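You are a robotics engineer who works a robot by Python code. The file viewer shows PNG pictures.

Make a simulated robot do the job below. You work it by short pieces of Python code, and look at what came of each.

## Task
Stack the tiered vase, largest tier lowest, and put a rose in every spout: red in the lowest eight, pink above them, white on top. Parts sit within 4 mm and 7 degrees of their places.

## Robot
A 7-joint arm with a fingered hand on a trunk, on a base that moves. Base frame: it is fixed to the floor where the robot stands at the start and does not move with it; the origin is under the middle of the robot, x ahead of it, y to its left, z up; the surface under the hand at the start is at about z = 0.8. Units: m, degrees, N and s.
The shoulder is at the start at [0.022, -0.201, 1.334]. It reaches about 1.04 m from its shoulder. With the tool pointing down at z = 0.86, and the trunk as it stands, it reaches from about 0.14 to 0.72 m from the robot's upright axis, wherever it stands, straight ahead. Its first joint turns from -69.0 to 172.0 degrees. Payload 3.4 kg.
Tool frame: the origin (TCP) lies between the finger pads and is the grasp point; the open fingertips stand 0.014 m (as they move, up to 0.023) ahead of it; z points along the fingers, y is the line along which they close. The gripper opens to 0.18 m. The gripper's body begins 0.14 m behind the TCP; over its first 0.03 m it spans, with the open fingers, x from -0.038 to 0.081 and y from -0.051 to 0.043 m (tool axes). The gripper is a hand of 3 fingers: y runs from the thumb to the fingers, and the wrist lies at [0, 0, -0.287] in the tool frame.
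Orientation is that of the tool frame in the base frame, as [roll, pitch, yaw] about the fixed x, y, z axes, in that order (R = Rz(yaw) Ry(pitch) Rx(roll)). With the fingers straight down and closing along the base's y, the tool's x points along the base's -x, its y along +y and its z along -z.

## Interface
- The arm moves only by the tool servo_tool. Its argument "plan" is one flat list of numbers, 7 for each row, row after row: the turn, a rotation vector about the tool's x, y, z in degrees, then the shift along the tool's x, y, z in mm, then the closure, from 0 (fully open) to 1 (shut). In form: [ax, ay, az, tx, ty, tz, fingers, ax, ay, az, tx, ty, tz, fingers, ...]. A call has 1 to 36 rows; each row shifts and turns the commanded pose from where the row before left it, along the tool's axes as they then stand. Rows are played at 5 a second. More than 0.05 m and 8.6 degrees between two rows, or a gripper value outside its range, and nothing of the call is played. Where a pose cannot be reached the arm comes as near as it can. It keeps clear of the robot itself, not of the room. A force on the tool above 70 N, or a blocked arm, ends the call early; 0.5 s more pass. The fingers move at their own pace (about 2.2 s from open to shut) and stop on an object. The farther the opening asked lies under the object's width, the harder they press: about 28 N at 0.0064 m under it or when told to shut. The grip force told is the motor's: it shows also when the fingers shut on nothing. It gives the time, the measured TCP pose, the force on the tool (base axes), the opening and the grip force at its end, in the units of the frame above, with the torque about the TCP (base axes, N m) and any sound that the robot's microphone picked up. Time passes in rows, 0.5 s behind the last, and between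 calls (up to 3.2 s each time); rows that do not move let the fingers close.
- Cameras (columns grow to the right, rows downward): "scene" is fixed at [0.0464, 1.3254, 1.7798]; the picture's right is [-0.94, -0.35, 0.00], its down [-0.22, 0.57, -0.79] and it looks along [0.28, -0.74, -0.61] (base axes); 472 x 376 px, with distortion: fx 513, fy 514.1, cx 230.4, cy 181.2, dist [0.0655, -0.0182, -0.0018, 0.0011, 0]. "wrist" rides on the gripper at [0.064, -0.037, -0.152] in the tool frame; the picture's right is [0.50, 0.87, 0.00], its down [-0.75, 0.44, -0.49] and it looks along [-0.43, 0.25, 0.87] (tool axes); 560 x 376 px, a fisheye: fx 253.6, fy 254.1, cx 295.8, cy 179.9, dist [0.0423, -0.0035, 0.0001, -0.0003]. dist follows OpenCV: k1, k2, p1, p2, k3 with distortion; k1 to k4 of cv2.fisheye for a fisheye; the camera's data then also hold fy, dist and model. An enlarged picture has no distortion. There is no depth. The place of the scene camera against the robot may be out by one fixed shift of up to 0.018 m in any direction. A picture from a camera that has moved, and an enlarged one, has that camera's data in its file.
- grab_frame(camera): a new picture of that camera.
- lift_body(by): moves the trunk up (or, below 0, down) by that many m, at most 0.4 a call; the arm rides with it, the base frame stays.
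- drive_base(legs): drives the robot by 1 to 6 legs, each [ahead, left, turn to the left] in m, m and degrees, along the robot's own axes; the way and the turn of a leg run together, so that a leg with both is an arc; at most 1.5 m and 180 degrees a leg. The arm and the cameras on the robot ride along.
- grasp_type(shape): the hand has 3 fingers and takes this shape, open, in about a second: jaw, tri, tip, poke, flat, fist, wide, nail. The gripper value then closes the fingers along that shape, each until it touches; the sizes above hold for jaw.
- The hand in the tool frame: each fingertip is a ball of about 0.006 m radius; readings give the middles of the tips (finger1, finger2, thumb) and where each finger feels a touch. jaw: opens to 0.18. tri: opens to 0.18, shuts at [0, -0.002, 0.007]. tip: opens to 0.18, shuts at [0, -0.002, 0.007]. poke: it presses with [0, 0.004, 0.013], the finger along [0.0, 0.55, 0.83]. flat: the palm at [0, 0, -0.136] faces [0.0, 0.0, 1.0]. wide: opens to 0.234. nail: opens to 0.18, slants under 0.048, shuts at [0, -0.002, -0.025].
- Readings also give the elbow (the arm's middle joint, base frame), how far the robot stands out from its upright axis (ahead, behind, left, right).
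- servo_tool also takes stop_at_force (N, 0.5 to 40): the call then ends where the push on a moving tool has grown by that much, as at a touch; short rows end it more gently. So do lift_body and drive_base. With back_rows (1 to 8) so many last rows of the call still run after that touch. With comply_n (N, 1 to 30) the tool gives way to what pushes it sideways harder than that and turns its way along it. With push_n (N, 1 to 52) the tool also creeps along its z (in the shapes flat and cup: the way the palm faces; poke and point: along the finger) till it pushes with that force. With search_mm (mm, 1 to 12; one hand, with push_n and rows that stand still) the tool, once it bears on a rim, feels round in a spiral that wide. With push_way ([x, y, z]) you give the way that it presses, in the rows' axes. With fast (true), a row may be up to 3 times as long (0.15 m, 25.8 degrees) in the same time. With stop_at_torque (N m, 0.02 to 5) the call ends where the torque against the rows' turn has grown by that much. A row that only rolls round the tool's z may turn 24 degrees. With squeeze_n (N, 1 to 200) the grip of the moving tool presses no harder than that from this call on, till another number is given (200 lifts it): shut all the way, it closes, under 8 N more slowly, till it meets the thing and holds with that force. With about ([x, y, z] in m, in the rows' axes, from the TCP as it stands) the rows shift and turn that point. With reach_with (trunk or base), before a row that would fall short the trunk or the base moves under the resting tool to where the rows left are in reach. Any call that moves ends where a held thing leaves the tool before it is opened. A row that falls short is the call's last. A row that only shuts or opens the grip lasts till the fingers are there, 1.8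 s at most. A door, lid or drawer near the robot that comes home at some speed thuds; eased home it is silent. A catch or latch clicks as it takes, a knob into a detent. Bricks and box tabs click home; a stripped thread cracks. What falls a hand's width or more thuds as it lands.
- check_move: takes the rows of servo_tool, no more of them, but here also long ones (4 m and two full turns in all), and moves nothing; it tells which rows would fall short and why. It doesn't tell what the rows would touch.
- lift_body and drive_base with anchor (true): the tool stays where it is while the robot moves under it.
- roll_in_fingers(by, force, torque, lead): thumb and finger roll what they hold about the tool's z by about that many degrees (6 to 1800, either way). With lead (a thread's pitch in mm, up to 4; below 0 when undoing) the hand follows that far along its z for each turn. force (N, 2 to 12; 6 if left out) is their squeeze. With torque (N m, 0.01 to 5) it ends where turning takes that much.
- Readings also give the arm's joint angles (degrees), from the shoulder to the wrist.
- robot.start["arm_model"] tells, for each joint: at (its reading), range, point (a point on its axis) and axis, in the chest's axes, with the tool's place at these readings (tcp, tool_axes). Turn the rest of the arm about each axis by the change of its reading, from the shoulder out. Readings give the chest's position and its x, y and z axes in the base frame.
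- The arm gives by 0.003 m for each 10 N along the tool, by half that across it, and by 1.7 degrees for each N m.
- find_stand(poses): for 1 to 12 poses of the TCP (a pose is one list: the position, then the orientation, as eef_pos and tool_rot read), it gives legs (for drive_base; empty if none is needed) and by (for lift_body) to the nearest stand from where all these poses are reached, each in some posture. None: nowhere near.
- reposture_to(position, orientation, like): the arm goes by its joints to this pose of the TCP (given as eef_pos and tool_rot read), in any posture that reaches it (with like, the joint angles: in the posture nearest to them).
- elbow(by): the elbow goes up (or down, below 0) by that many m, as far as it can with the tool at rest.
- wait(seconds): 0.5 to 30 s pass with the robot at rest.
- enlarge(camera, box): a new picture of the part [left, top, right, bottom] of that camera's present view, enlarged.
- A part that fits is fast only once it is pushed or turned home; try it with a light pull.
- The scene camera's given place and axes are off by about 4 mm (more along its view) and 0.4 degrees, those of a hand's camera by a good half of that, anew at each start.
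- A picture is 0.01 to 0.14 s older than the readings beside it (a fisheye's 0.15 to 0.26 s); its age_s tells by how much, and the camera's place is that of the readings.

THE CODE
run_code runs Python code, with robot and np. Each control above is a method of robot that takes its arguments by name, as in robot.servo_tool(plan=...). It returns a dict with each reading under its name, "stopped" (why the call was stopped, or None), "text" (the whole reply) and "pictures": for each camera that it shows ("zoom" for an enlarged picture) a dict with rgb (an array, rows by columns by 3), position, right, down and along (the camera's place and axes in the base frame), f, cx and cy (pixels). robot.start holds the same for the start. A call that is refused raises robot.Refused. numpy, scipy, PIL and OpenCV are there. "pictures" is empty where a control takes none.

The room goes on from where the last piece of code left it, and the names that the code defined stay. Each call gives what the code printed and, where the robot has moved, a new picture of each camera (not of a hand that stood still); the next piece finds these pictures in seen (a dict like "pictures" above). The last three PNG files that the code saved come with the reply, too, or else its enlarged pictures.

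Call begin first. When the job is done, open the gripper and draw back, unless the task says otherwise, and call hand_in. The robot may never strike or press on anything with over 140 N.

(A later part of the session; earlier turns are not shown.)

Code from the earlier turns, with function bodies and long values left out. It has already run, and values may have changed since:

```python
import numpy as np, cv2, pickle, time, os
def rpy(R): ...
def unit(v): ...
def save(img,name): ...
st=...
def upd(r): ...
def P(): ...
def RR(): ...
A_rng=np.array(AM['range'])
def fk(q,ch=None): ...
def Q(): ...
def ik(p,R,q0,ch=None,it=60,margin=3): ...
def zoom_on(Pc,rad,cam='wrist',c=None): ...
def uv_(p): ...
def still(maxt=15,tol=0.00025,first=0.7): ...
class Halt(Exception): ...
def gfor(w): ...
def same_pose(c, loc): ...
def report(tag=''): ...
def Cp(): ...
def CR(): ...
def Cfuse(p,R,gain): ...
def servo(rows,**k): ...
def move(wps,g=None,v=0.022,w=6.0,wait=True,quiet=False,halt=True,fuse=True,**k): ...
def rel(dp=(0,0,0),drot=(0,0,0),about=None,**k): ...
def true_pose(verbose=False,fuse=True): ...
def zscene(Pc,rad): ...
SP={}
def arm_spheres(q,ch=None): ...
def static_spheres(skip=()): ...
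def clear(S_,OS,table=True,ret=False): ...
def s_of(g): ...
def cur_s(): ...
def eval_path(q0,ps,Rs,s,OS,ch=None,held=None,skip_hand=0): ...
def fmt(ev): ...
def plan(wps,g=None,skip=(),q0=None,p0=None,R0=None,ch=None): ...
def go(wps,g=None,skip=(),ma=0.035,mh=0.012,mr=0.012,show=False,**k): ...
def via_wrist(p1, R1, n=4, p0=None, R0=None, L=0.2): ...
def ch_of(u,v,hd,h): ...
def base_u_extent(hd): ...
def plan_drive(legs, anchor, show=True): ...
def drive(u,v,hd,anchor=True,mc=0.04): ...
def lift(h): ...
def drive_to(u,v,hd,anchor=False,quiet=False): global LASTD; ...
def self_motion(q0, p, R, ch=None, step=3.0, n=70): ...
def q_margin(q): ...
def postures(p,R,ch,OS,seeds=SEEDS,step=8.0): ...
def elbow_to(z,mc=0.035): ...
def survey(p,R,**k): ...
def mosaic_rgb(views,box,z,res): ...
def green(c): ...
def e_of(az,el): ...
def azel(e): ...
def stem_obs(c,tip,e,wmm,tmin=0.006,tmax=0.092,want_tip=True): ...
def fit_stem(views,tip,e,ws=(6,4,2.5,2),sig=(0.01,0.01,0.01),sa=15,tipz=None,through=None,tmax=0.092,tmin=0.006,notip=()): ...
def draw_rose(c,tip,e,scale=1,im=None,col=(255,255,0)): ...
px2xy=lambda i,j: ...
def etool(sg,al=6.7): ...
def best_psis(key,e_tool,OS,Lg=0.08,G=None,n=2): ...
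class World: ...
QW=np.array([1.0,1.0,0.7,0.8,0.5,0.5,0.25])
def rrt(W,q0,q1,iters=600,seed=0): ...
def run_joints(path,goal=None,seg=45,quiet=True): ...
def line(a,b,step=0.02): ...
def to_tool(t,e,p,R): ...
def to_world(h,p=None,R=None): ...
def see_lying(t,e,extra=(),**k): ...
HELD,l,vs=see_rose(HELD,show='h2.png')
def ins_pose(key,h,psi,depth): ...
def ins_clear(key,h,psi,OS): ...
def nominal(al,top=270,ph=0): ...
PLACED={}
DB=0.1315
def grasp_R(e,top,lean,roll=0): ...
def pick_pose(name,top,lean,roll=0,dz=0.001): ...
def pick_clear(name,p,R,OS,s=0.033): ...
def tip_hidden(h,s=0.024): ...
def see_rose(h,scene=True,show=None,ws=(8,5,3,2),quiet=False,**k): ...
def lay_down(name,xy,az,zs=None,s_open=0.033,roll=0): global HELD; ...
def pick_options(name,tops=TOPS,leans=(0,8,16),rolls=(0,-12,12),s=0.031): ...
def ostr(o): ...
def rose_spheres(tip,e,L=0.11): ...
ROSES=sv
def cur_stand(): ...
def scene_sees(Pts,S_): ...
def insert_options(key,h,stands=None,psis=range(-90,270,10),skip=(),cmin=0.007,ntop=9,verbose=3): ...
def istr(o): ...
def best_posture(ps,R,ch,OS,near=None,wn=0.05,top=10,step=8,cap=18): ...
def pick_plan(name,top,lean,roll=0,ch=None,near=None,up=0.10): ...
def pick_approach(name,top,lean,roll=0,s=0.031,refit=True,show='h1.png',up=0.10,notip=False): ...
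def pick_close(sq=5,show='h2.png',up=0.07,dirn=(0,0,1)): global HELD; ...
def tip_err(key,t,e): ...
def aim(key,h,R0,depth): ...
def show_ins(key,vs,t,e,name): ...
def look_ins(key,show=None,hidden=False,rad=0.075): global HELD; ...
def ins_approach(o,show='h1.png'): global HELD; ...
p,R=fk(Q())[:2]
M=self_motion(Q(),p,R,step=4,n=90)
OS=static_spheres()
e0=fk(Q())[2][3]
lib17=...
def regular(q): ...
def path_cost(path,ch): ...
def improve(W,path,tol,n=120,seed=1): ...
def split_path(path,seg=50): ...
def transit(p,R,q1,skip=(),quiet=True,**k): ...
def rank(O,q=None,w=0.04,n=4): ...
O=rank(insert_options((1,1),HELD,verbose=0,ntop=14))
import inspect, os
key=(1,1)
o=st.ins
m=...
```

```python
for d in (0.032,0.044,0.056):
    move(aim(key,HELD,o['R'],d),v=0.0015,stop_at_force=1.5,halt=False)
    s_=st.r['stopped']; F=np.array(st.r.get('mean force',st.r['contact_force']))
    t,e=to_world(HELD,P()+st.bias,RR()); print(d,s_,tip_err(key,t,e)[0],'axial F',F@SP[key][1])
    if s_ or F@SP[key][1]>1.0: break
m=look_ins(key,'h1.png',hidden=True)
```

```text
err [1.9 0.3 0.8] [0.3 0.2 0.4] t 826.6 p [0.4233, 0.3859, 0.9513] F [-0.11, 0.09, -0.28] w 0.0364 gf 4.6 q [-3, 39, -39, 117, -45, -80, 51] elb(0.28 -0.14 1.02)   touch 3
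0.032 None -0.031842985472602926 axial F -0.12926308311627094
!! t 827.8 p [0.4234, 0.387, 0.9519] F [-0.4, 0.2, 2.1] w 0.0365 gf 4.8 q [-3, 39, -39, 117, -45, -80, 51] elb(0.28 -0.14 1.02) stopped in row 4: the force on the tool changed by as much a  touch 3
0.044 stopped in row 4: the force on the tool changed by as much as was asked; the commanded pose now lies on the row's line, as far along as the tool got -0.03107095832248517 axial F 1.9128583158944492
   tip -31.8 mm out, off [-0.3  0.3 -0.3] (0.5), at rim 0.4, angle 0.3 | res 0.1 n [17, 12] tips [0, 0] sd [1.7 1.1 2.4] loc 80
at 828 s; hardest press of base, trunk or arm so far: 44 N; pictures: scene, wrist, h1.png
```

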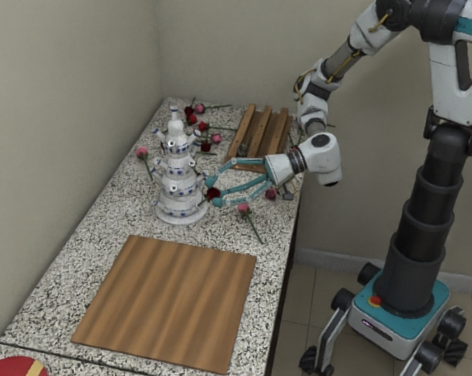

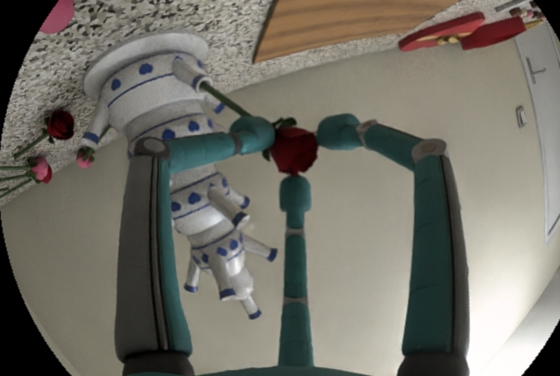

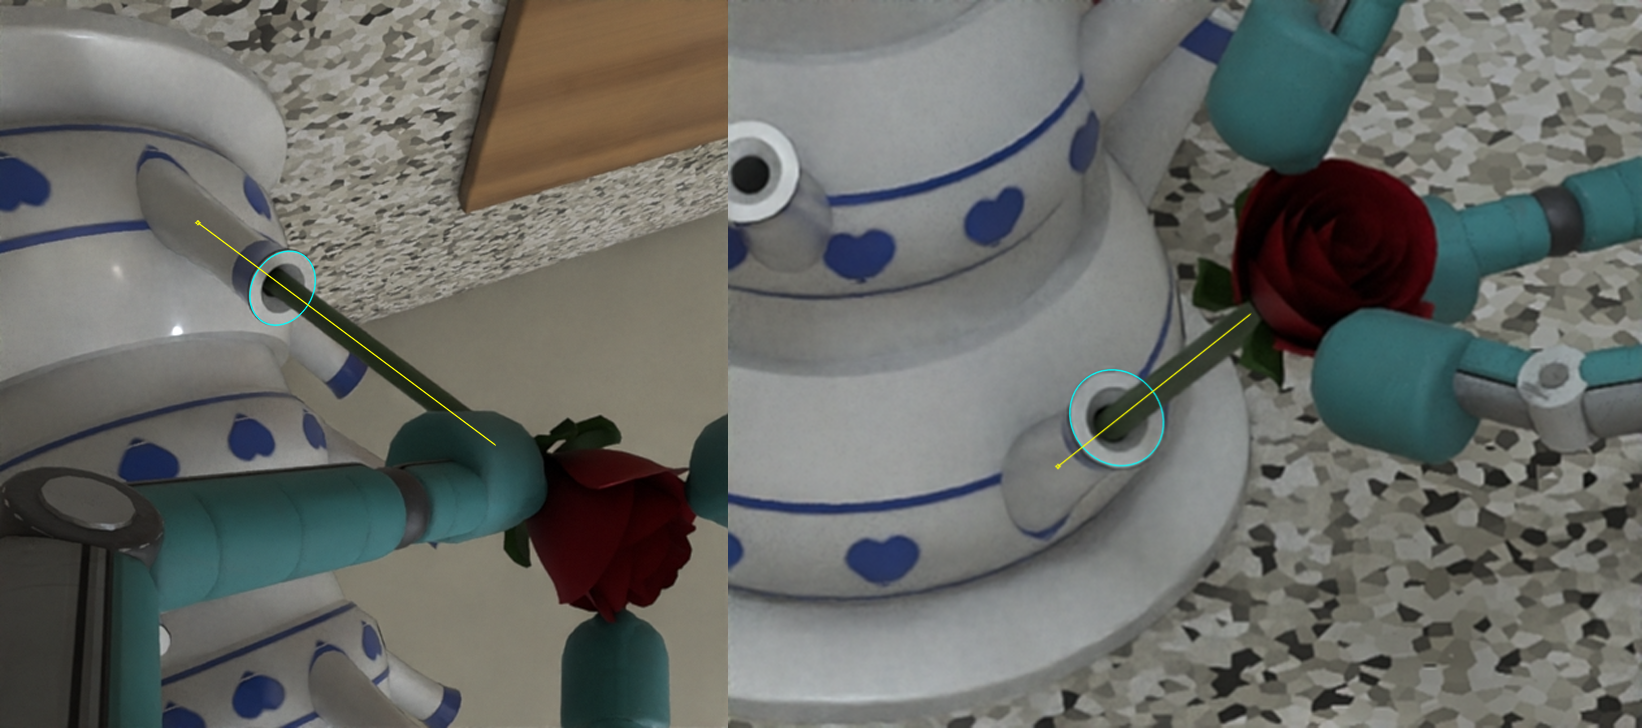

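```python
def ins_state(key,lab=''):
    F=np.array(st.r.get('mean force',st.r['contact_force'])); a=SP[key][1]
    t,e=to_world(HELD,P()+st.bias,RR()); ax,lat,ang=tip_err(key,t,e)
    print('  %s depth %.1f lat %.1f ang %.1f Fax %.2f Flat %.2f w %.4f'%(lab,-ax*1000,np.linalg.norm(lat)*1000,ang,F@a,np.linalg.norm(F-(F@a)*a),st.r['gripper_width']),'STOP' if st.r['stopped'] else '')
    return -ax,F@a
upd(robot.wait(seconds=1.0)); ins_state(key,'rest')
move(aim(key,HELD,o['R'],0.027),v=0.002,quiet=True); ins_state(key,'back')
for d in (0.030,0.032,0.034,0.036,0.038):
    move(aim(key,HELD,o['R'],d),v=0.001,stop_at_force=3,halt=False,quiet=True); s_=st.r['stopped']
    upd(robot.wait(seconds=0.6)); dd,fa=ins_state(key,'%.0f %s'%(d*1000,bool(s_)))
    if s_ or fa>2.5: break
m=look_ins(key,'h1.png',hidden=True)
```

```text
rest depth 31.2 lat 0.5 ang 0.4 Fax 1.59 Flat 0.20 w 0.0365 
  back depth 28.2 lat 1.3 ang 0.5 Fax 0.09 Flat 0.17 w 0.0363 
  30 False depth 30.3 lat 1.9 ang 0.2 Fax -0.32 Flat 0.41 w 0.0365 
  32 False depth 33.0 lat 1.5 ang 0.4 Fax 0.67 Flat 0.24 w 0.0362 
  34 False depth 32.4 lat 1.7 ang 0.2 Fax 3.03 Flat 0.57 w 0.0363 
   tip -30.2 mm out, off [-0.5  0.3 -0.5] (0.7), at rim 0.7, angle 0.2 | res 0.05 n [16, 17] tips [0, 0] sd [1.7 1.1 2.4] loc 20
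at 842 s; hardest press of base, trunk or arm so far: 44 N; pictures: scene, wrist, h1.png
```

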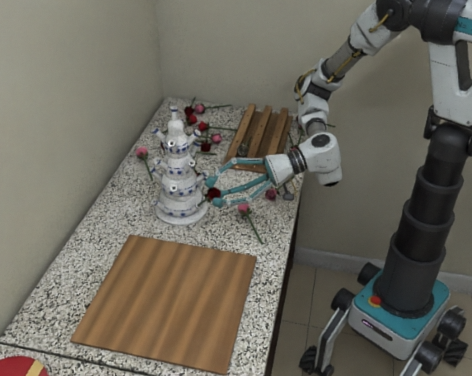

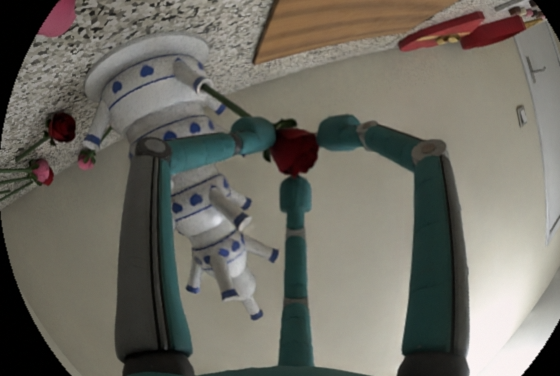

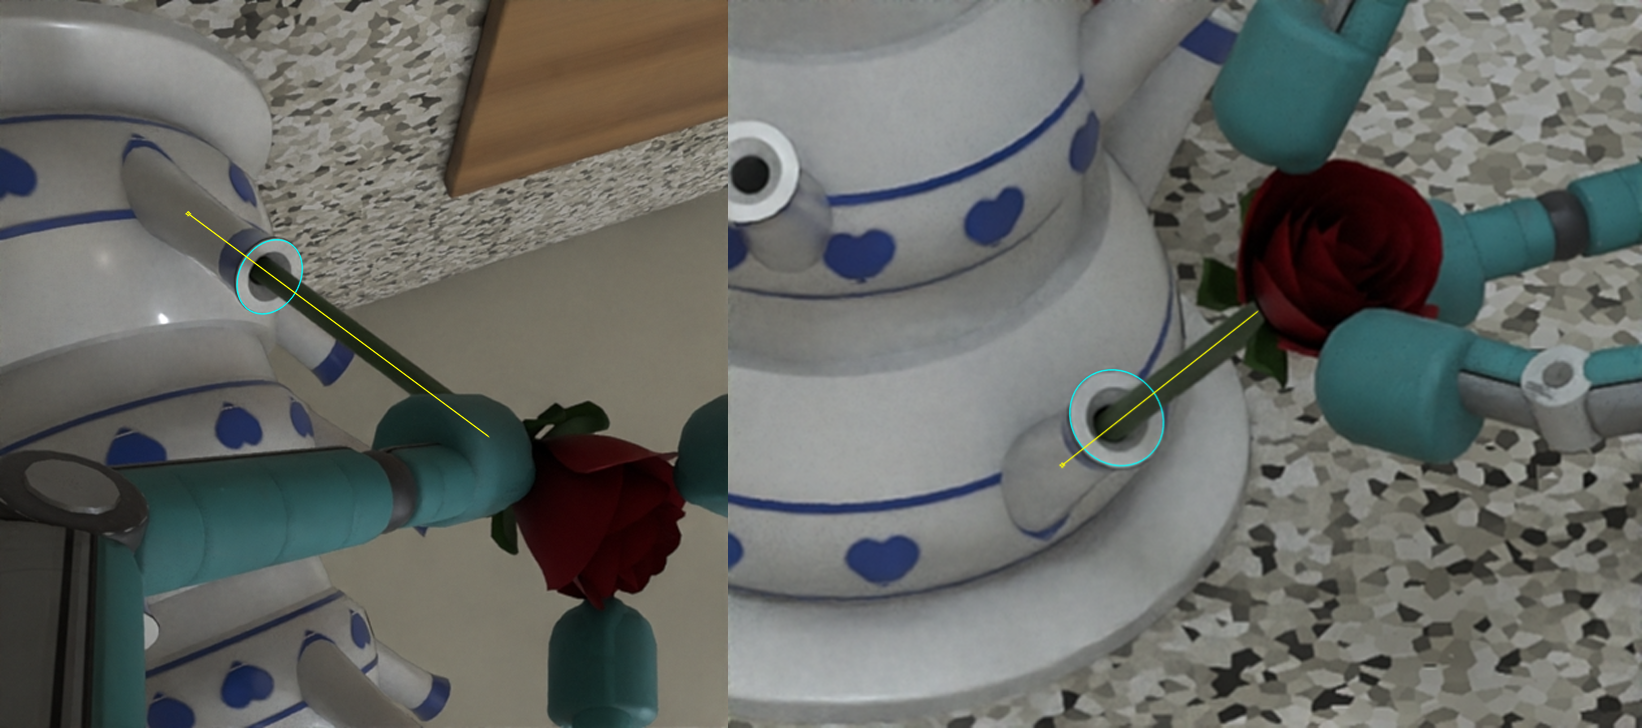

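```python
DEPTH=0.0315
def seated(key,droop=3.5):
    r,a,az=SP[key]
    if key[0]==5: return r-a*DEPTH,a
    dn=unit(np.array([0,0,-1.])+a*a[2]); e=unit(a+dn*np.tan(np.radians(droop)))
    return r-a*DEPTH-dn*0.0008,e
def see_placed(key,show=None,ws=(6,4,3,2)):
    r,a,az=SP[key]; t,e=PLACED.get(key,seated(key)); l=true_pose()[2]; mid=t+e*0.08
    vs=[same_pose(zoom_on(mid,0.085),l),zscene(mid,0.075)]
    t2,e2,info=fit_stem(vs,t,e,ws=ws,through=(r,0.0012),sig=(0.0012,)*3,sa=4,tmin=DEPTH+0.006,tmax=0.104,notip=(0,1))
    ax,lat,ang=tip_err(key,t2,e2); print('   placed',key,'angle %.1f'%ang,'tilt %.1f'%np.degrees(np.arccos(e2[2])),'res',info['res'],'n',info['n'],'sd',info['sd'],'loc',l['nloc'])
    if show:
        save(np.hstack([cv2.resize(draw_rose(v,t2,e2,1.3 if i==0 else 1.93),(728 if i==0 else 914,728)) for i,v in enumerate(vs)]),show)
    return t2,e2,info
def release(key,ret,s_open=0.034,show='h1.png'):
    global HELD
    g=gfor(2*(s_open-0.006))
    servo([[0,0,0,0,0,0,x] for x in np.linspace(0.8,g,5)]+[[0,0,0,0,0,0,g]]); st.g=g; still(); report('opened')
    HELD=None; PLACED[key]=seated(key)
    rel(-CR()[:,2]*0.02,v=0.004,quiet=True,stop_at_force=1.5)
    go((Cp()-CR()[:,2]*(ret-0.02),CR()),v=0.012,quiet=True,mh=0.003,ma=0.025,skip=(key,)) if False else rel(-CR()[:,2]*(ret-0.02),v=0.012,quiet=True)
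    report('back')
    return see_placed(key,show)
move(aim(key,HELD,o['R'],0.0315),v=0.001,quiet=True); ins_state(key,'ease')
print(st.g)
res=release(key,o['ret'])
print(st.g, cur_s())
```

```text
ease depth 32.0 lat 1.2 ang 0.1 Fax 0.14 Flat 0.26 w 0.0355 
1.0
opened t 847.6 p [0.4233, 0.3861, 0.9506] F [-0.12, -0.08, 0.27] w 0.0571 gf 0.0 q [-4, 40, -38, 117, -45, -80, 52] elb(0.28 -0.14 1.03)   
back t 854.3 p [0.3671, 0.3497, 0.9719] F [-0.09, -0.05, -0.13] w 0.0574 gf 0.1 q [-8, 38, -42, 126, -51, -87, 49] elb(0.26 -0.16 1.02)   
   placed (1, 1) angle 4.3 tilt 42.7 res 0.06 n [23, 16] sd [1.  0.7 1.  0.6 0.5] loc 69
0.6888888888888889 0.0347
at 854 s; hardest press of base, trunk or arm so far: 44 N; pictures: scene, wrist, h1.png
```

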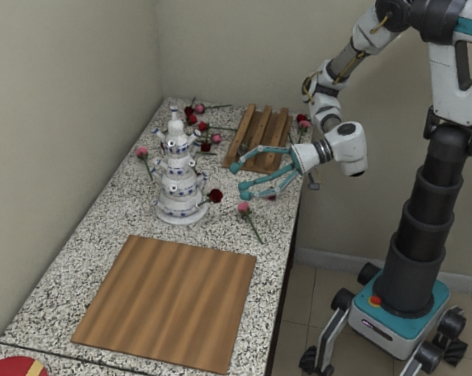

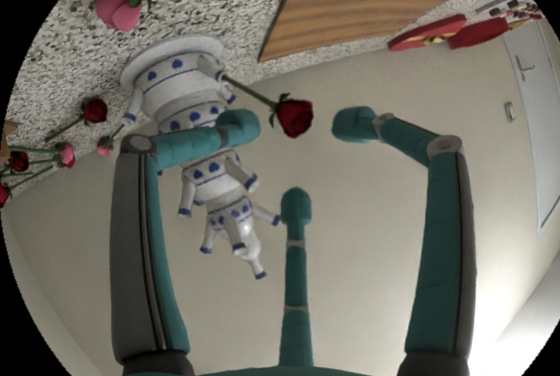

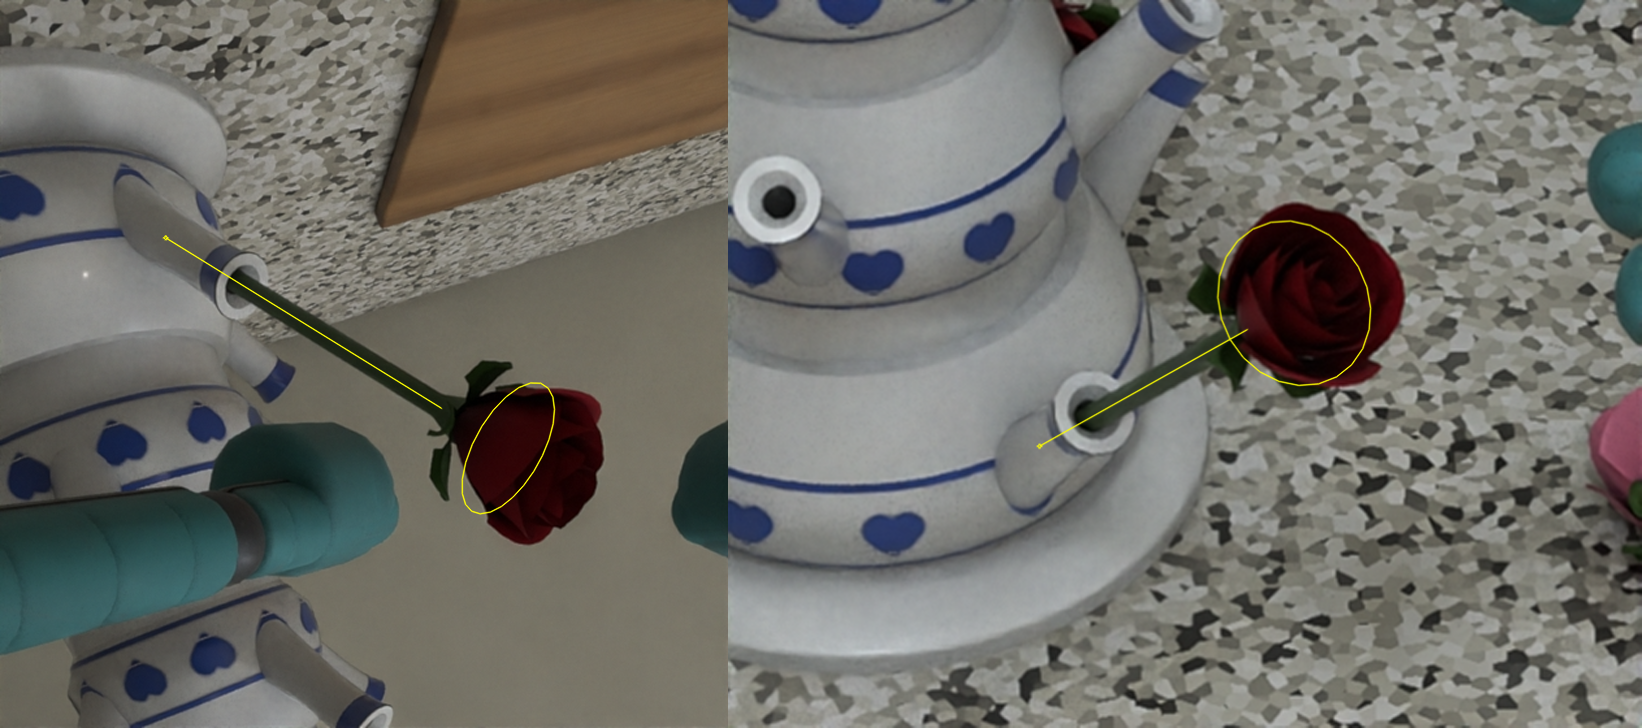

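```python
import re
def src(name):
    out=None
    for i in ['']+[str(k) for k in range(2,30)]:
        fn='lib%s.py'%i
        if not os.path.exists(fn): continue
        s=open(fn).read()
        for m_ in re.finditer(r'^def %s\(.*?(?=^\S|\Z)'%name,s,re.S|re.M):
            pass
        L=s.split('\n')
        for j,l_ in enumerate(L):
            if l_.startswith('def %s('%name):
                k=j+1
                while k<len(L) and (L[k].startswith(' ') or L[k]==''): k+=1
                out=(fn,'\n'.join(L[j:k]))
    return out
for f in ['insert_options','istr','static_spheres','rose_spheres','pick_options','pick_pose','pick_clear','ostr','hand_spheres','regular','postures']:
    s=src(f); print('#',f,s[0] if s else None, globals()[f].__code__.co_filename); print(s[1] if s else '')
```

```text
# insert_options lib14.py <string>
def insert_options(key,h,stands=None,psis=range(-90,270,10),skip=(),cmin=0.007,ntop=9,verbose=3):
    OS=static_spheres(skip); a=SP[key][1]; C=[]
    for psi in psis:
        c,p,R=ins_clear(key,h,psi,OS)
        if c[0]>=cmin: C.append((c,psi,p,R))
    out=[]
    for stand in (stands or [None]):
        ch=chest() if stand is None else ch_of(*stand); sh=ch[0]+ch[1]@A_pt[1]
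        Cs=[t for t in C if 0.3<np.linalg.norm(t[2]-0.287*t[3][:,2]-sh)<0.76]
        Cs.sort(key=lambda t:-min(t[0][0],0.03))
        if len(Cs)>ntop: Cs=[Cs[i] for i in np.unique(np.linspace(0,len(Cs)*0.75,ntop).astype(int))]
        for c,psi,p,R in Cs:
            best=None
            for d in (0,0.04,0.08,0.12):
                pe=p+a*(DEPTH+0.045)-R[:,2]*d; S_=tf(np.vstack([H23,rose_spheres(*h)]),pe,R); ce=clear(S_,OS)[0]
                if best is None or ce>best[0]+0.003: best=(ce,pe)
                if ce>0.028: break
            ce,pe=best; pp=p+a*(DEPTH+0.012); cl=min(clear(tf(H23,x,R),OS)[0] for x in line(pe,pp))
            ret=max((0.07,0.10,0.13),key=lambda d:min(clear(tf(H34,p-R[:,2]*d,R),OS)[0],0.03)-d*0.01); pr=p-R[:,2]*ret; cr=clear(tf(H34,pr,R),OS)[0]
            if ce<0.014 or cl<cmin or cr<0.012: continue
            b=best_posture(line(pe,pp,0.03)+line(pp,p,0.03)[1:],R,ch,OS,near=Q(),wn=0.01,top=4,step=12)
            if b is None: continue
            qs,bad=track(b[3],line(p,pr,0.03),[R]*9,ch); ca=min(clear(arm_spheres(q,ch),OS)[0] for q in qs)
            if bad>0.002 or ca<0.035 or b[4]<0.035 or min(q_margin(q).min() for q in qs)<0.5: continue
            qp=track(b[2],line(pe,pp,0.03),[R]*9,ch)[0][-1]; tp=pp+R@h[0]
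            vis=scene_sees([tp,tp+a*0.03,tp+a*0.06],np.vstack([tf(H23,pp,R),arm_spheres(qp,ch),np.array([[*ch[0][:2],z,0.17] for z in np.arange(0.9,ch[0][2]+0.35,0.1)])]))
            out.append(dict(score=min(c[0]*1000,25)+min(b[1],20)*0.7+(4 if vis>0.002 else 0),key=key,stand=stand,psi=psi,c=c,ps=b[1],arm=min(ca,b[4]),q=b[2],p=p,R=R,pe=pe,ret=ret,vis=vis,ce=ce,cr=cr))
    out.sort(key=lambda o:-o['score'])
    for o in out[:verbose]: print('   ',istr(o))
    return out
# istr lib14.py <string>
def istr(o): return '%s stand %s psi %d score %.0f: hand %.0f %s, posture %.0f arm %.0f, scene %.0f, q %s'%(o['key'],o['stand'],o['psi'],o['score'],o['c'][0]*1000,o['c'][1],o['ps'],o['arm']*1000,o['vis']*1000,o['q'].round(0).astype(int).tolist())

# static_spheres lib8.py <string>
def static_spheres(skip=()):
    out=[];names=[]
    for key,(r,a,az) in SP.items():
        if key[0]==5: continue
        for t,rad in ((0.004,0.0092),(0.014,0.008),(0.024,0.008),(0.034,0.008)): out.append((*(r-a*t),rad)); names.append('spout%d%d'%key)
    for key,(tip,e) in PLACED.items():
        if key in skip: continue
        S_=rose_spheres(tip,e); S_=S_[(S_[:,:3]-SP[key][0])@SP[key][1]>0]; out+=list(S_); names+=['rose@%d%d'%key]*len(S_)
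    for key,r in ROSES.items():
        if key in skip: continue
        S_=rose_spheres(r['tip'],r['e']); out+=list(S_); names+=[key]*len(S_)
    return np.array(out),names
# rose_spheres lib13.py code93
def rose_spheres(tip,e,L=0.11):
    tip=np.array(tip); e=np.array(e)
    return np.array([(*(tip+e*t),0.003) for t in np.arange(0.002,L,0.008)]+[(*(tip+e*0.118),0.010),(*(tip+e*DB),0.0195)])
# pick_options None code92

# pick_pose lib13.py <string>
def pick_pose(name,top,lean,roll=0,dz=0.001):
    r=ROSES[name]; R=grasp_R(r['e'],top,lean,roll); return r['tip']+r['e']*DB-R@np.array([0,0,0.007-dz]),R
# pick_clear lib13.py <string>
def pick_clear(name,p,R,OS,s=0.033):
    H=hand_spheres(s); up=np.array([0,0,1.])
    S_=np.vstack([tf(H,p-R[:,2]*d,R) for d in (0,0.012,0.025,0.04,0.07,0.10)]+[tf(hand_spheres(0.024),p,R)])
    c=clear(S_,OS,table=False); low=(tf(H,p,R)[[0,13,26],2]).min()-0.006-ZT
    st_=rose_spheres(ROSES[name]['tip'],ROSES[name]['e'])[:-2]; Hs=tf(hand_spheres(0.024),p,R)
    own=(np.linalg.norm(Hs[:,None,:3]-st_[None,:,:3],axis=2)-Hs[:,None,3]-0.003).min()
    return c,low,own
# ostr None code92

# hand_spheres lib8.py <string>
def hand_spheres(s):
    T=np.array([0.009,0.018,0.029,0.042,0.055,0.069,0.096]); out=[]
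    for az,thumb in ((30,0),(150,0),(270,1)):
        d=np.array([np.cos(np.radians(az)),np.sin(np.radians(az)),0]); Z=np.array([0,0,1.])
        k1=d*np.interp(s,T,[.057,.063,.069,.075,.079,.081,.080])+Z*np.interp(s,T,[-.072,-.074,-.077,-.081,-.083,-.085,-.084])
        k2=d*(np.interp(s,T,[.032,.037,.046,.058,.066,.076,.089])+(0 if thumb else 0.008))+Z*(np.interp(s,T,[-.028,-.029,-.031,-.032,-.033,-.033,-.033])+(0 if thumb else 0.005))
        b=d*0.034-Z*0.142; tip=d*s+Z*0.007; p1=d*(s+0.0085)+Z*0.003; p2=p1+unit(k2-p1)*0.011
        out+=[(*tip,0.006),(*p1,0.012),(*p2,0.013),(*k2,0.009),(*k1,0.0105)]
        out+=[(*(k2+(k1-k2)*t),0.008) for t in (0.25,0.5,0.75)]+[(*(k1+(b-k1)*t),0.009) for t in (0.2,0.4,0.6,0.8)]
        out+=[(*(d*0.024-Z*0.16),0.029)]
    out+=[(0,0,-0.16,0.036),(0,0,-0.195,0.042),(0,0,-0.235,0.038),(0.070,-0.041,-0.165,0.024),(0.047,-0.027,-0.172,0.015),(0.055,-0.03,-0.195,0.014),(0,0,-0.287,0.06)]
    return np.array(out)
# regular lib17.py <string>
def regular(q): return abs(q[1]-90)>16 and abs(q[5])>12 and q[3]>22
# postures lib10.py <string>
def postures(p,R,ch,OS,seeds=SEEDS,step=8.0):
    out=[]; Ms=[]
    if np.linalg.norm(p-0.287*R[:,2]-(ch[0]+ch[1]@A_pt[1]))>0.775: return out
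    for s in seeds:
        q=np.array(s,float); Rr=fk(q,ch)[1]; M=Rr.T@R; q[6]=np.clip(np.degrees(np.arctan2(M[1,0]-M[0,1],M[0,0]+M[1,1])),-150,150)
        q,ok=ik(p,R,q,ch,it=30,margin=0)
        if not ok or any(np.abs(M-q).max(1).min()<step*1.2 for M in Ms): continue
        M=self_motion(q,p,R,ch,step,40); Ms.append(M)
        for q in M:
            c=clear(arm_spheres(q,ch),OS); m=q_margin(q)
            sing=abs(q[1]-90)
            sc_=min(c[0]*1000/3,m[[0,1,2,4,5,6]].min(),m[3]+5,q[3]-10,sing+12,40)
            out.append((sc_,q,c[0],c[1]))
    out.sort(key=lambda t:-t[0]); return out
at 854 s; hardest press of base, trunk or arm so far: 44 N; pictures: none, as the robot has not moved
```

```python
for f in ['grasp_R','ins_clear','ins_pose','drive','plan_drive','ch_of','see_lying','fit_stem','true_pose','move','go','clear']:
    s=src(f); print('#',f,s[0] if s else None, globals()[f].__code__.co_filename if f in globals() else 'undefined'); print(s[1] if s else '')
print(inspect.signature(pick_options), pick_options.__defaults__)
for n,r in ROSES.items():
    b=r['tip']+r['e']*DB; print(n,'tip',r['tip'].round(3),'bloom',b.round(3),'uv',np.round(uv_(b[:2]),3),'az %.0f el %.1f'%tuple(azel(r['e'])))
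```

```text
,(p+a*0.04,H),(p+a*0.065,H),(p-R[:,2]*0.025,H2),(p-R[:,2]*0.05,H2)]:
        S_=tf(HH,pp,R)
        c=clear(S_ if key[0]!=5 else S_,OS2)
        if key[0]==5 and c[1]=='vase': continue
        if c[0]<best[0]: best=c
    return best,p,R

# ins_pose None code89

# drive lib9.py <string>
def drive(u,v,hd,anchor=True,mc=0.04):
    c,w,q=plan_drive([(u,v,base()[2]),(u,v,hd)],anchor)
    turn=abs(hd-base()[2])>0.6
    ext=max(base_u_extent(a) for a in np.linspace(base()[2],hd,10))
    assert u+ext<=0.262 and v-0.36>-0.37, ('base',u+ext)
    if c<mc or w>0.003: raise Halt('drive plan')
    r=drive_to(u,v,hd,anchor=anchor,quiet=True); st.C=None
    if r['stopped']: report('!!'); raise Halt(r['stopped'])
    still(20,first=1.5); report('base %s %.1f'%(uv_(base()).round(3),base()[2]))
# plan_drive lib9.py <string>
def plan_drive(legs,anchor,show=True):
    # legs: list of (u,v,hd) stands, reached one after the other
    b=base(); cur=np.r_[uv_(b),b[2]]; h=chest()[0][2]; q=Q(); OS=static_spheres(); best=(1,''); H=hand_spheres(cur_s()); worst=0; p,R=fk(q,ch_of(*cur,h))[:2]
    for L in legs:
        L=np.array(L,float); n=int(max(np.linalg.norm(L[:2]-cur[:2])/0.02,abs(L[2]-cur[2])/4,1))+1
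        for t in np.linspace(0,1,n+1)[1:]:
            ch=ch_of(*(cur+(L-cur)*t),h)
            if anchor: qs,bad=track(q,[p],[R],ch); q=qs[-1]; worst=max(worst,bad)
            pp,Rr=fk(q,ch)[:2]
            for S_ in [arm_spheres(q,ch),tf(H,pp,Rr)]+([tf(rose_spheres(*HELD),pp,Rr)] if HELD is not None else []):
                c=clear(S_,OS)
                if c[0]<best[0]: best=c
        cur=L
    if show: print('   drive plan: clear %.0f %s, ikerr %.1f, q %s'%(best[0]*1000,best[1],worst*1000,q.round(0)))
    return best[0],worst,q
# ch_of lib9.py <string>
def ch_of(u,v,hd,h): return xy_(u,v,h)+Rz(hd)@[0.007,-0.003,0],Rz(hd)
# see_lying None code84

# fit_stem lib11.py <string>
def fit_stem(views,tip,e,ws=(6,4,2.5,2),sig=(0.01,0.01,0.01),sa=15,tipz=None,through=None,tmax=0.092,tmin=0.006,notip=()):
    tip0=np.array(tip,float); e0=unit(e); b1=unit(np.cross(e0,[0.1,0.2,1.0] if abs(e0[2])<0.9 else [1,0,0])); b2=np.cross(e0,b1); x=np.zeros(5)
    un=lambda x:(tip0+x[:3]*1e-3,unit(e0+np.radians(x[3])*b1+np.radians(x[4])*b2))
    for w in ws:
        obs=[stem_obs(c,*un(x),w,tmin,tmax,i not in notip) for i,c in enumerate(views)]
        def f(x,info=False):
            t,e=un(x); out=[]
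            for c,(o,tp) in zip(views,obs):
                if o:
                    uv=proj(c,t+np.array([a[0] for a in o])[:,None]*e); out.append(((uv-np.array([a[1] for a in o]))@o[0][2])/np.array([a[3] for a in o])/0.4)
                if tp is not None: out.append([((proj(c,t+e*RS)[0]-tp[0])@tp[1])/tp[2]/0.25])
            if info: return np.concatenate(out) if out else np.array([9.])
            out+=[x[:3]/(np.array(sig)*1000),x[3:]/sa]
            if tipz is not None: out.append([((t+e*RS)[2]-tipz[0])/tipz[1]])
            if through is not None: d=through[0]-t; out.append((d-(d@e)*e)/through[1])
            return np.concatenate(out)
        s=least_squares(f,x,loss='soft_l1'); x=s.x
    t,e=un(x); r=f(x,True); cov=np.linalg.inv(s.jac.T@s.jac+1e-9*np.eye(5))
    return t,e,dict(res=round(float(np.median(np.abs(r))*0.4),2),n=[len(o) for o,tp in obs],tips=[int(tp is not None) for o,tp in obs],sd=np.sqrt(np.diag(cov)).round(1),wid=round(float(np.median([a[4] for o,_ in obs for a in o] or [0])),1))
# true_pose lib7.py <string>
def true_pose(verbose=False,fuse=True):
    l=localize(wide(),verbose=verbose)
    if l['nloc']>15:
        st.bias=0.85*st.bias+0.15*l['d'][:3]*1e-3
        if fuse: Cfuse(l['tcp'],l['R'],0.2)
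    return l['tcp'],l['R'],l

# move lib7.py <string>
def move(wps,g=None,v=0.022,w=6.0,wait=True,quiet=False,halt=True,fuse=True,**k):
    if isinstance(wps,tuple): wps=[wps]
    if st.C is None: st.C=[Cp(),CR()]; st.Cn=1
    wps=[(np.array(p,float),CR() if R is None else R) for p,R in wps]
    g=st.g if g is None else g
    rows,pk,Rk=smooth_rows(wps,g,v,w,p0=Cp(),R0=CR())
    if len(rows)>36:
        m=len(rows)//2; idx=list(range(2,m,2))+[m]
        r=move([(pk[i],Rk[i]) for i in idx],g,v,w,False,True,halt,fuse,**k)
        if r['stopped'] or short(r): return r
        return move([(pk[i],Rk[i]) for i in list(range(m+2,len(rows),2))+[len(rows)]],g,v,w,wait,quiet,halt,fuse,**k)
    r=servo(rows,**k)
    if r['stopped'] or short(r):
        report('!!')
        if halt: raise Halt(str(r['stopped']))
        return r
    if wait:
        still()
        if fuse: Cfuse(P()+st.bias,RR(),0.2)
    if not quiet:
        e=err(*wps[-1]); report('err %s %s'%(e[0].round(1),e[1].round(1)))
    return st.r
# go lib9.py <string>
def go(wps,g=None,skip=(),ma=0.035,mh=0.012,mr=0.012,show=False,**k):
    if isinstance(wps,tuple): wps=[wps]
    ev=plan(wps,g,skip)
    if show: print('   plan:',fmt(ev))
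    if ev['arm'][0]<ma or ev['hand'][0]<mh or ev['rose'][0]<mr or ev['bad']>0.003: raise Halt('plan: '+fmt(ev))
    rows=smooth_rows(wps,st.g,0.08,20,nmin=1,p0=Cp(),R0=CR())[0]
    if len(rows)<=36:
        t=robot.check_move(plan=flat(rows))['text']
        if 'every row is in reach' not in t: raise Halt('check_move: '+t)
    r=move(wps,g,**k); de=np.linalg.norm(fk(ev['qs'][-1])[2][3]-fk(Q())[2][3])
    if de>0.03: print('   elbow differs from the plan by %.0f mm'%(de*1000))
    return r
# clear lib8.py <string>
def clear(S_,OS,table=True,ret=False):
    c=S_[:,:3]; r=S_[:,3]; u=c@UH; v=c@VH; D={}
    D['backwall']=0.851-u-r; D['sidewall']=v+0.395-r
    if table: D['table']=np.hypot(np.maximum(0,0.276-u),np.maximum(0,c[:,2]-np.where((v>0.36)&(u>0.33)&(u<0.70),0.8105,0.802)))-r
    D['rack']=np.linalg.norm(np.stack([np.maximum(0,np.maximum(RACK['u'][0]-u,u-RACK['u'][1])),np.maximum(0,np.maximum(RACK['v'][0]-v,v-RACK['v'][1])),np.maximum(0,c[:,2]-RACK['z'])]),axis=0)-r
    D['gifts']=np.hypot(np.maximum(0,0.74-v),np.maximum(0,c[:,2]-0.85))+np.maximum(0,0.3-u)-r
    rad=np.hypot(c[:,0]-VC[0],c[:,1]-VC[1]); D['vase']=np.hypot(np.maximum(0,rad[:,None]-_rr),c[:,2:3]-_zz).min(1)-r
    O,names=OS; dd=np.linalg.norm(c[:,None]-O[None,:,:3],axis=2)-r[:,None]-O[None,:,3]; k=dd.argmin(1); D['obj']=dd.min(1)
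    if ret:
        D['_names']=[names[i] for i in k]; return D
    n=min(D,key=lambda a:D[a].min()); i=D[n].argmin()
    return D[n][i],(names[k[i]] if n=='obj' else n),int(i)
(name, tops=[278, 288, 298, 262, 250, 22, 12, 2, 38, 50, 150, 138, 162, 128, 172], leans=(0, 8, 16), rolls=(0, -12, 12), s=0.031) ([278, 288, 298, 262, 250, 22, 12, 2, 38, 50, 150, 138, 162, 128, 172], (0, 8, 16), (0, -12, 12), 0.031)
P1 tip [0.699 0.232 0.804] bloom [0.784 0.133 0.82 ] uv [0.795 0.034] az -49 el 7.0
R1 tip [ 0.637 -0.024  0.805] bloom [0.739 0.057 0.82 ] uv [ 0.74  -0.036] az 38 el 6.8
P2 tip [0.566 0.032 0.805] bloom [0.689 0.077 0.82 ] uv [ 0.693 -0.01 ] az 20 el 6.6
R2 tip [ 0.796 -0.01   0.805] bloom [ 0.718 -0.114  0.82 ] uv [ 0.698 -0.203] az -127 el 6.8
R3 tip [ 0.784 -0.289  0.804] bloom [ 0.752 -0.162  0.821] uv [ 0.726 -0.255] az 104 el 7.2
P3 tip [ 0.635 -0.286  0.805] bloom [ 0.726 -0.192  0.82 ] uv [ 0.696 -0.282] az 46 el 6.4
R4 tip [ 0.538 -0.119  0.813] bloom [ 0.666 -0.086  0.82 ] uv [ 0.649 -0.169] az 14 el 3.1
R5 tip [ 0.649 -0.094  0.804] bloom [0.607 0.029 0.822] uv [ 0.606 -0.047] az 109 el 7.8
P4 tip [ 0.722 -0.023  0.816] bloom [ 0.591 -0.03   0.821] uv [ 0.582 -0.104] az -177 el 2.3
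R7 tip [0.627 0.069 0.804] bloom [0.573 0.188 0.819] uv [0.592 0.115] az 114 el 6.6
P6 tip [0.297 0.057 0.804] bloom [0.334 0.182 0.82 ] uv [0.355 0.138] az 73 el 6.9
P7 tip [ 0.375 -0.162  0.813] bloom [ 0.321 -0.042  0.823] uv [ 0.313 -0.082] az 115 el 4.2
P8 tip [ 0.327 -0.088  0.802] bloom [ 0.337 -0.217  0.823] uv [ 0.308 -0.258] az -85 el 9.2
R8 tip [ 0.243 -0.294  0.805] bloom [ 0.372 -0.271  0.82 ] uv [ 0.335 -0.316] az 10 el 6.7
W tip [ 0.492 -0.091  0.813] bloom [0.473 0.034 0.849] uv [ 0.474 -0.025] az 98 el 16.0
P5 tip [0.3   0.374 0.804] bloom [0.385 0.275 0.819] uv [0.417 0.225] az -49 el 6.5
at 854 s; hardest press of base, trunk or arm so far: 44 N; pictures: none, as the robot has not moved
```

```python
PLACED[(1,1)]=res[0],res[1]
print(PLACED)
t0=time.time()
L=pick_options('R7',tops=[278,288,298,262,250,270,22,12,2,38,50,30,150,138,162,128,172,88,208,328],leans=(-16,-8,0,8,16,24,32),rolls=(0,-12,12))
print(time.time()-t0,len(L)); print(L[0])
for x in L[:25]: print(ostr(x))
```

```text
{(1, 1): (array([0.5063, 0.347 , 0.8469]), array([-0.6043,  0.3086,  0.7346]))}
1.1950335502624512 153
{'top': 288, 'lean': -16, 'roll': 0, 'c': np.float64(0.01894794996872691), 'what': 'spout12', 'low': np.float64(0.003710209029348599), 'own': np.float64(0.00680162355516415), 'vis': np.float64(4.580331376364208), 'p': array([0.5735, 0.1863, 0.8249]), 'R': array([[ 0.7442,  0.6582, -0.1136],
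       [ 0.6625, -0.7057,  0.2512],
       [ 0.0852, -0.2621, -0.9613]]), 'h': (array([-0.0401,  0.1234, -0.0155]), array([ 0.3048, -0.9382,  0.1638]))}
top 288 lean -16 roll 0: 19 spout12 (low 4 own 7 vis 5)
top 150 lean -16 roll 0: 12 spout23 (low 6 own 15 vis 45)
top 150 lean -8 roll 0: 11 vase (low 8 own 15 vis 43)
top 278 lean -8 roll 0: 11 spout33 (low 7 own 11 vis 2)
top 162 lean -16 roll 0: 11 spout12 (low 4 own 9 vis 41)
top 172 lean -16 roll 0: 10 spout12 (low 3 own 5 vis 37)
top 278 lean -16 roll 0: 17 vase (low 5 own 11 vis -0)
top 270 lean -16 roll 0: 12 spout23 (low 6 own 15 vis -2)
top 38 lean -16 roll 0: 13 spout12 (low 5 own 11 vis -5)
top 30 lean -16 roll 0: 12 spout23 (low 6 own 15 vis -2)
top 298 lean -16 roll 12: 14 spout33 (low 3 own 3 vis 9)
top 270 lean -8 roll 0: 11 vase (low 8 own 15 vis -1)
top 30 lean -8 roll 0: 11 vase (low 8 own 15 vis -1)
top 50 lean -16 roll 0: 10 spout12 (low 4 own 6 vis -3)
top 128 lean -8 roll -12: 9 spout23 (low 3 own 6 vis 36)
top 172 lean -8 roll 12: 8 spout12 (low 3 own 6 vis 35)
top 288 lean -8 roll 0: 7 spout33 (low 7 own 7 vis 6)
top 38 lean -8 roll 0: 8 spout12 (low 7 own 11 vis -4)
top 162 lean -8 roll 0: 6 spout12 (low 7 own 10 vis 38)
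top 22 lean 0 roll -12: 5 spout32 (low 4 own 12 vis 3)
top 172 lean -8 roll 0: 4 spout12 (low 7 own 5 vis 35)
top 22 lean -8 roll 0: 4 spout23 (low 7 own 11 vis 2)
top 50 lean -8 roll 0: 4 spout12 (low 7 own 6 vis -5)
top 2 lean -16 roll -12: 4 spout23 (low 3 own 3 vis 9)
top 262 lean -8 roll 0: 4 spout23 (low 7 own 11 vis -4)
at 854 s; hardest press of base, trunk or arm so far: 44 N; pictures: none, as the robot has not moved
```

```python
def popt(name,top,lean,roll=0,s=0.031):
    L=pick_options(name,tops=[top],leans=(lean,),rolls=(roll,),s=s)
    if L: return L[0]
    p,R=pick_pose(name,top,lean,roll); r=ROSES[name]
    return dict(top=top,lean=lean,roll=roll,c=-1,what='?',low=0,own=0,vis=0,p=p,R=R,h=to_tool(r['tip'],r['e'],p,R))
def joint(name,keys,picks,stands=None,pstand=None):
    out=[]
    for pk in picks:
        x=popt(name,*pk); t0=time.time()
        b=pick_plan(name,*pk,ch=None if pstand is None else ch_of(*pstand))
        print(name,ostr(x),'| posture',None if b is None else ('%.0f arm %.0f q %s'%(b[1],b[4]*1000,b[2].round(0).astype(int).tolist())))
        for key in keys:
            O=insert_options(key,x['h'],stands=stands,skip=(name,),verbose=0)
            if O:
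                rank(O,q=b[2] if b is not None else None,n=1); out.append((pk,key,O))
            else: print('     ',key,'none')
        print('   (%.0fs)'%(time.time()-t0))
    return out
J=joint('R7',[(1,0),(1,2),(1,3)],[(288,-16,0),(150,-8,0)])
```

```text
R7 top 288 lean -16 roll 0: 19 spout12 (low 4 own 7 vis 5) | posture 21 arm 73 q [-18, 58, 30, 103, 74, -94, 113]
    17 (1, 0) stand None psi 20 score 26: hand 15 spout30, posture 16 arm 95, scene -3, q [84, 22, -129, 47, -147, 91, 70]
      (1, 2) none
      (1, 3) none
   (1s)
R7 top 150 lean -8 roll 0: 11 vase (low 8 own 15 vis 43) | posture 28 arm 102 q [-17, 70, 21, 84, -102, 87, 60]
    30 (1, 0) stand None psi 20 score 35: hand 18 rose@11, posture 19 arm 62, scene 3, q [45, -2, 16, 38, -94, -71, -2]
    33 (1, 2) stand None psi 170 score 38: hand 23 spout22, posture 15 arm 57, scene 14, q [1, -8, 8, 98, -94, -98, 61]
    37 (1, 3) stand None psi 160 score 41: hand 23 spout33, posture 25 arm 65, scene 6, q [-25, 32, 30, 105, 13, -18, 3]
   (1s)
at 854 s; hardest press of base, trunk or arm so far: 44 N; pictures: none, as the robot has not moved
```

```python
def h_of(top,lean,roll=0):
    e=e_of(0,6.8); tip=np.zeros(3); R=grasp_R(e,top,lean,roll); p=tip+e*DB-R@np.array([0,0,0.006]); return to_tool(tip,e,p,R)
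STANDS=[None,(-0.105,0.45,67,1.33),(-0.04,0.55,7.2,1.33),(-0.02,0.0,97,1.33)]
saveP=dict(PLACED); saveR=dict(ROSES)
try:
    for n in ('R7',): ROSES.pop(n)
    for tier in (1,2,3,4,5):
        keys=[(tier,j) for j in range(4)] if tier<5 else [(5,0)]
        for key in keys:
            if key in saveP: continue
            PLACED.clear(); PLACED.update({k:seated(k) for k in SP if k[0]<=tier and k!=key}); PLACED.update(saveP)
            line_=[]
            for pk in [(150,0),(150,16),(288,0),(288,16),(22,0),(22,16),(88,30),(208,30)]:
                O=insert_options(key,h_of(*pk),stands=[None],verbose=0)
                line_.append('%s:%s'%(pk,'%.0f/%.0f'%(O[0]['c'][0]*1000,O[0]['ps']) if O else '-'))
            print(key,' '.join(line_))
finally:
    PLACED.clear(); PLACED.update(saveP); ROSES.clear(); ROSES.update(saveR)
```

```text
(1, 0) (150, 0):28/20 (150, 16):31/17 (288, 0):16/20 (288, 16):20/17 (22, 0):26/20 (22, 16):19/20 (88, 30):31/19 (208, 30):35/18
(1, 2) (150, 0):34/17 (150, 16):44/25 (288, 0):28/19 (288, 16):41/25 (22, 0):35/2 (22, 16):28/18 (88, 30):44/26 (208, 30):33/22
(1, 3) (150, 0):30/40 (150, 16):31/40 (288, 0):25/30 (288, 16):34/23 (22, 0):31/40 (22, 16):36/40 (88, 30):35/31 (208, 30):34/26
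(2, 0) (150, 0):16/16 (150, 16):- (288, 0):- (288, 16):23/19 (22, 0):11/38 (22, 16):20/22 (88, 30):19/19 (208, 30):18/19
(2, 1) (150, 0):24/27 (150, 16):44/18 (288, 0):31/21 (288, 16):23/27 (22, 0):27/22 (22, 16):39/18 (88, 30):41/22 (208, 30):38/22
(2, 2) (150, 0):31/19 (150, 16):37/25 (288, 0):25/21 (288, 16):58/22 (22, 0):25/21 (22, 16):37/23 (88, 30):55/25 (208, 30):55/25
(2, 3) (150, 0):30/20 (150, 16):40/22 (288, 0):25/15 (288, 16):35/22 (22, 0):40/19 (22, 16):38/23 (88, 30):37/23 (208, 30):35/24
(3, 0) (150, 0):20/24 (150, 16):39/21 (288, 0):23/19 (288, 16):41/22 (22, 0):26/28 (22, 16):34/24 (88, 30):31/23 (208, 30):26/21
(3, 1) (150, 0):26/32 (150, 16):42/21 (288, 0):37/30 (288, 16):41/24 (22, 0):28/24 (22, 16):32/21 (88, 30):50/23 (208, 30):45/23
(3, 2) (150, 0):27/20 (150, 16):39/22 (288, 0):39/17 (288, 16):47/21 (22, 0):24/17 (22, 16):34/28 (88, 30):55/30 (208, 30):49/23
(3, 3) (150, 0):33/24 (150, 16):34/23 (288, 0):24/20 (288, 16):35/23 (22, 0):35/21 (22, 16):43/29 (88, 30):33/29 (208, 30):38/21
(4, 0) (150, 0):32/20 (150, 16):47/20 (288, 0):43/23 (288, 16):50/20 (22, 0):37/20 (22, 16):47/20 (88, 30):51/22 (208, 30):44/22
(4, 1) (150, 0):35/20 (150, 16):43/23 (288, 0):44/21 (288, 16):36/23 (22, 0):41/21 (22, 16):48/23 (88, 30):51/18 (208, 30):43/21
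(4, 2) (150, 0):33/23 (150, 16):40/20 (288, 0):34/22 (288, 16):47/23 (22, 0):29/19 (22, 16):50/23 (88, 30):55/25 (208, 30):55/22
(4, 3) (150, 0):32/21 (150, 16):40/24 (288, 0):33/21 (288, 16):40/21 (22, 0):36/21 (22, 16):43/22 (88, 30):51/25 (208, 30):45/23
(5, 0) (150, 0):46/22 (150, 16):70/20 (288, 0):58/28 (288, 16):62/15 (22, 0):37/22 (22, 16):61/20 (88, 30):58/21 (208, 30):58/21
at 854 s; hardest press of base, trunk or arm so far: 44 N; pictures: none, as the robot has not moved
```

```python
pick_approach('R7',150,-8,0)
```

```text
joints 4/5 asked [ -13.   91.    3.   81. -104.   91.   51.] de 44 t 864.2 p [0.658, 0.0831, 0.9862] F [-0.7, -0.9, -0.8] w 0.0497 gf 0.1 q [-8, 98, -10, 82, -96, 83, 52] elb(0.43 -0.18 1.38)   
transit(1/1, 23s) t 867.8 p [0.5792, 0.1751, 0.9221] F [-0.22, 0.26, 0.48] w 0.0497 gf 0.1 q [-20, 71, 23, 86, -102, 86, 61] elb(0.39 -0.22 1.21)   
   refit: bloom shift [ 3.  -2.4  2.3] {'res': 0.05, 'n': [27, 7], 'tips': [0, 0], 'sd': array([1.2, 2.3, 1.1, 0.2, 1.2]), 'wid': 5.3}
   clear 14 spout23 low 10 own 15
err [ 0.9  0.7 -1.6] [-0.2 -0.1 -0.1] t 875.4 p [0.5753, 0.184, 0.829] F [0.22, -0.41, 0.29] w 0.0497 gf 0.0 q [-11, 65, 9, 79, -107, 78, 54] elb(0.38 -0.20 1.18)   
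   off by [-0.5 -0.6  1.5]
at 875 s; hardest press of base, trunk or arm so far: 44 N; pictures: scene, wrist, h1.png
```

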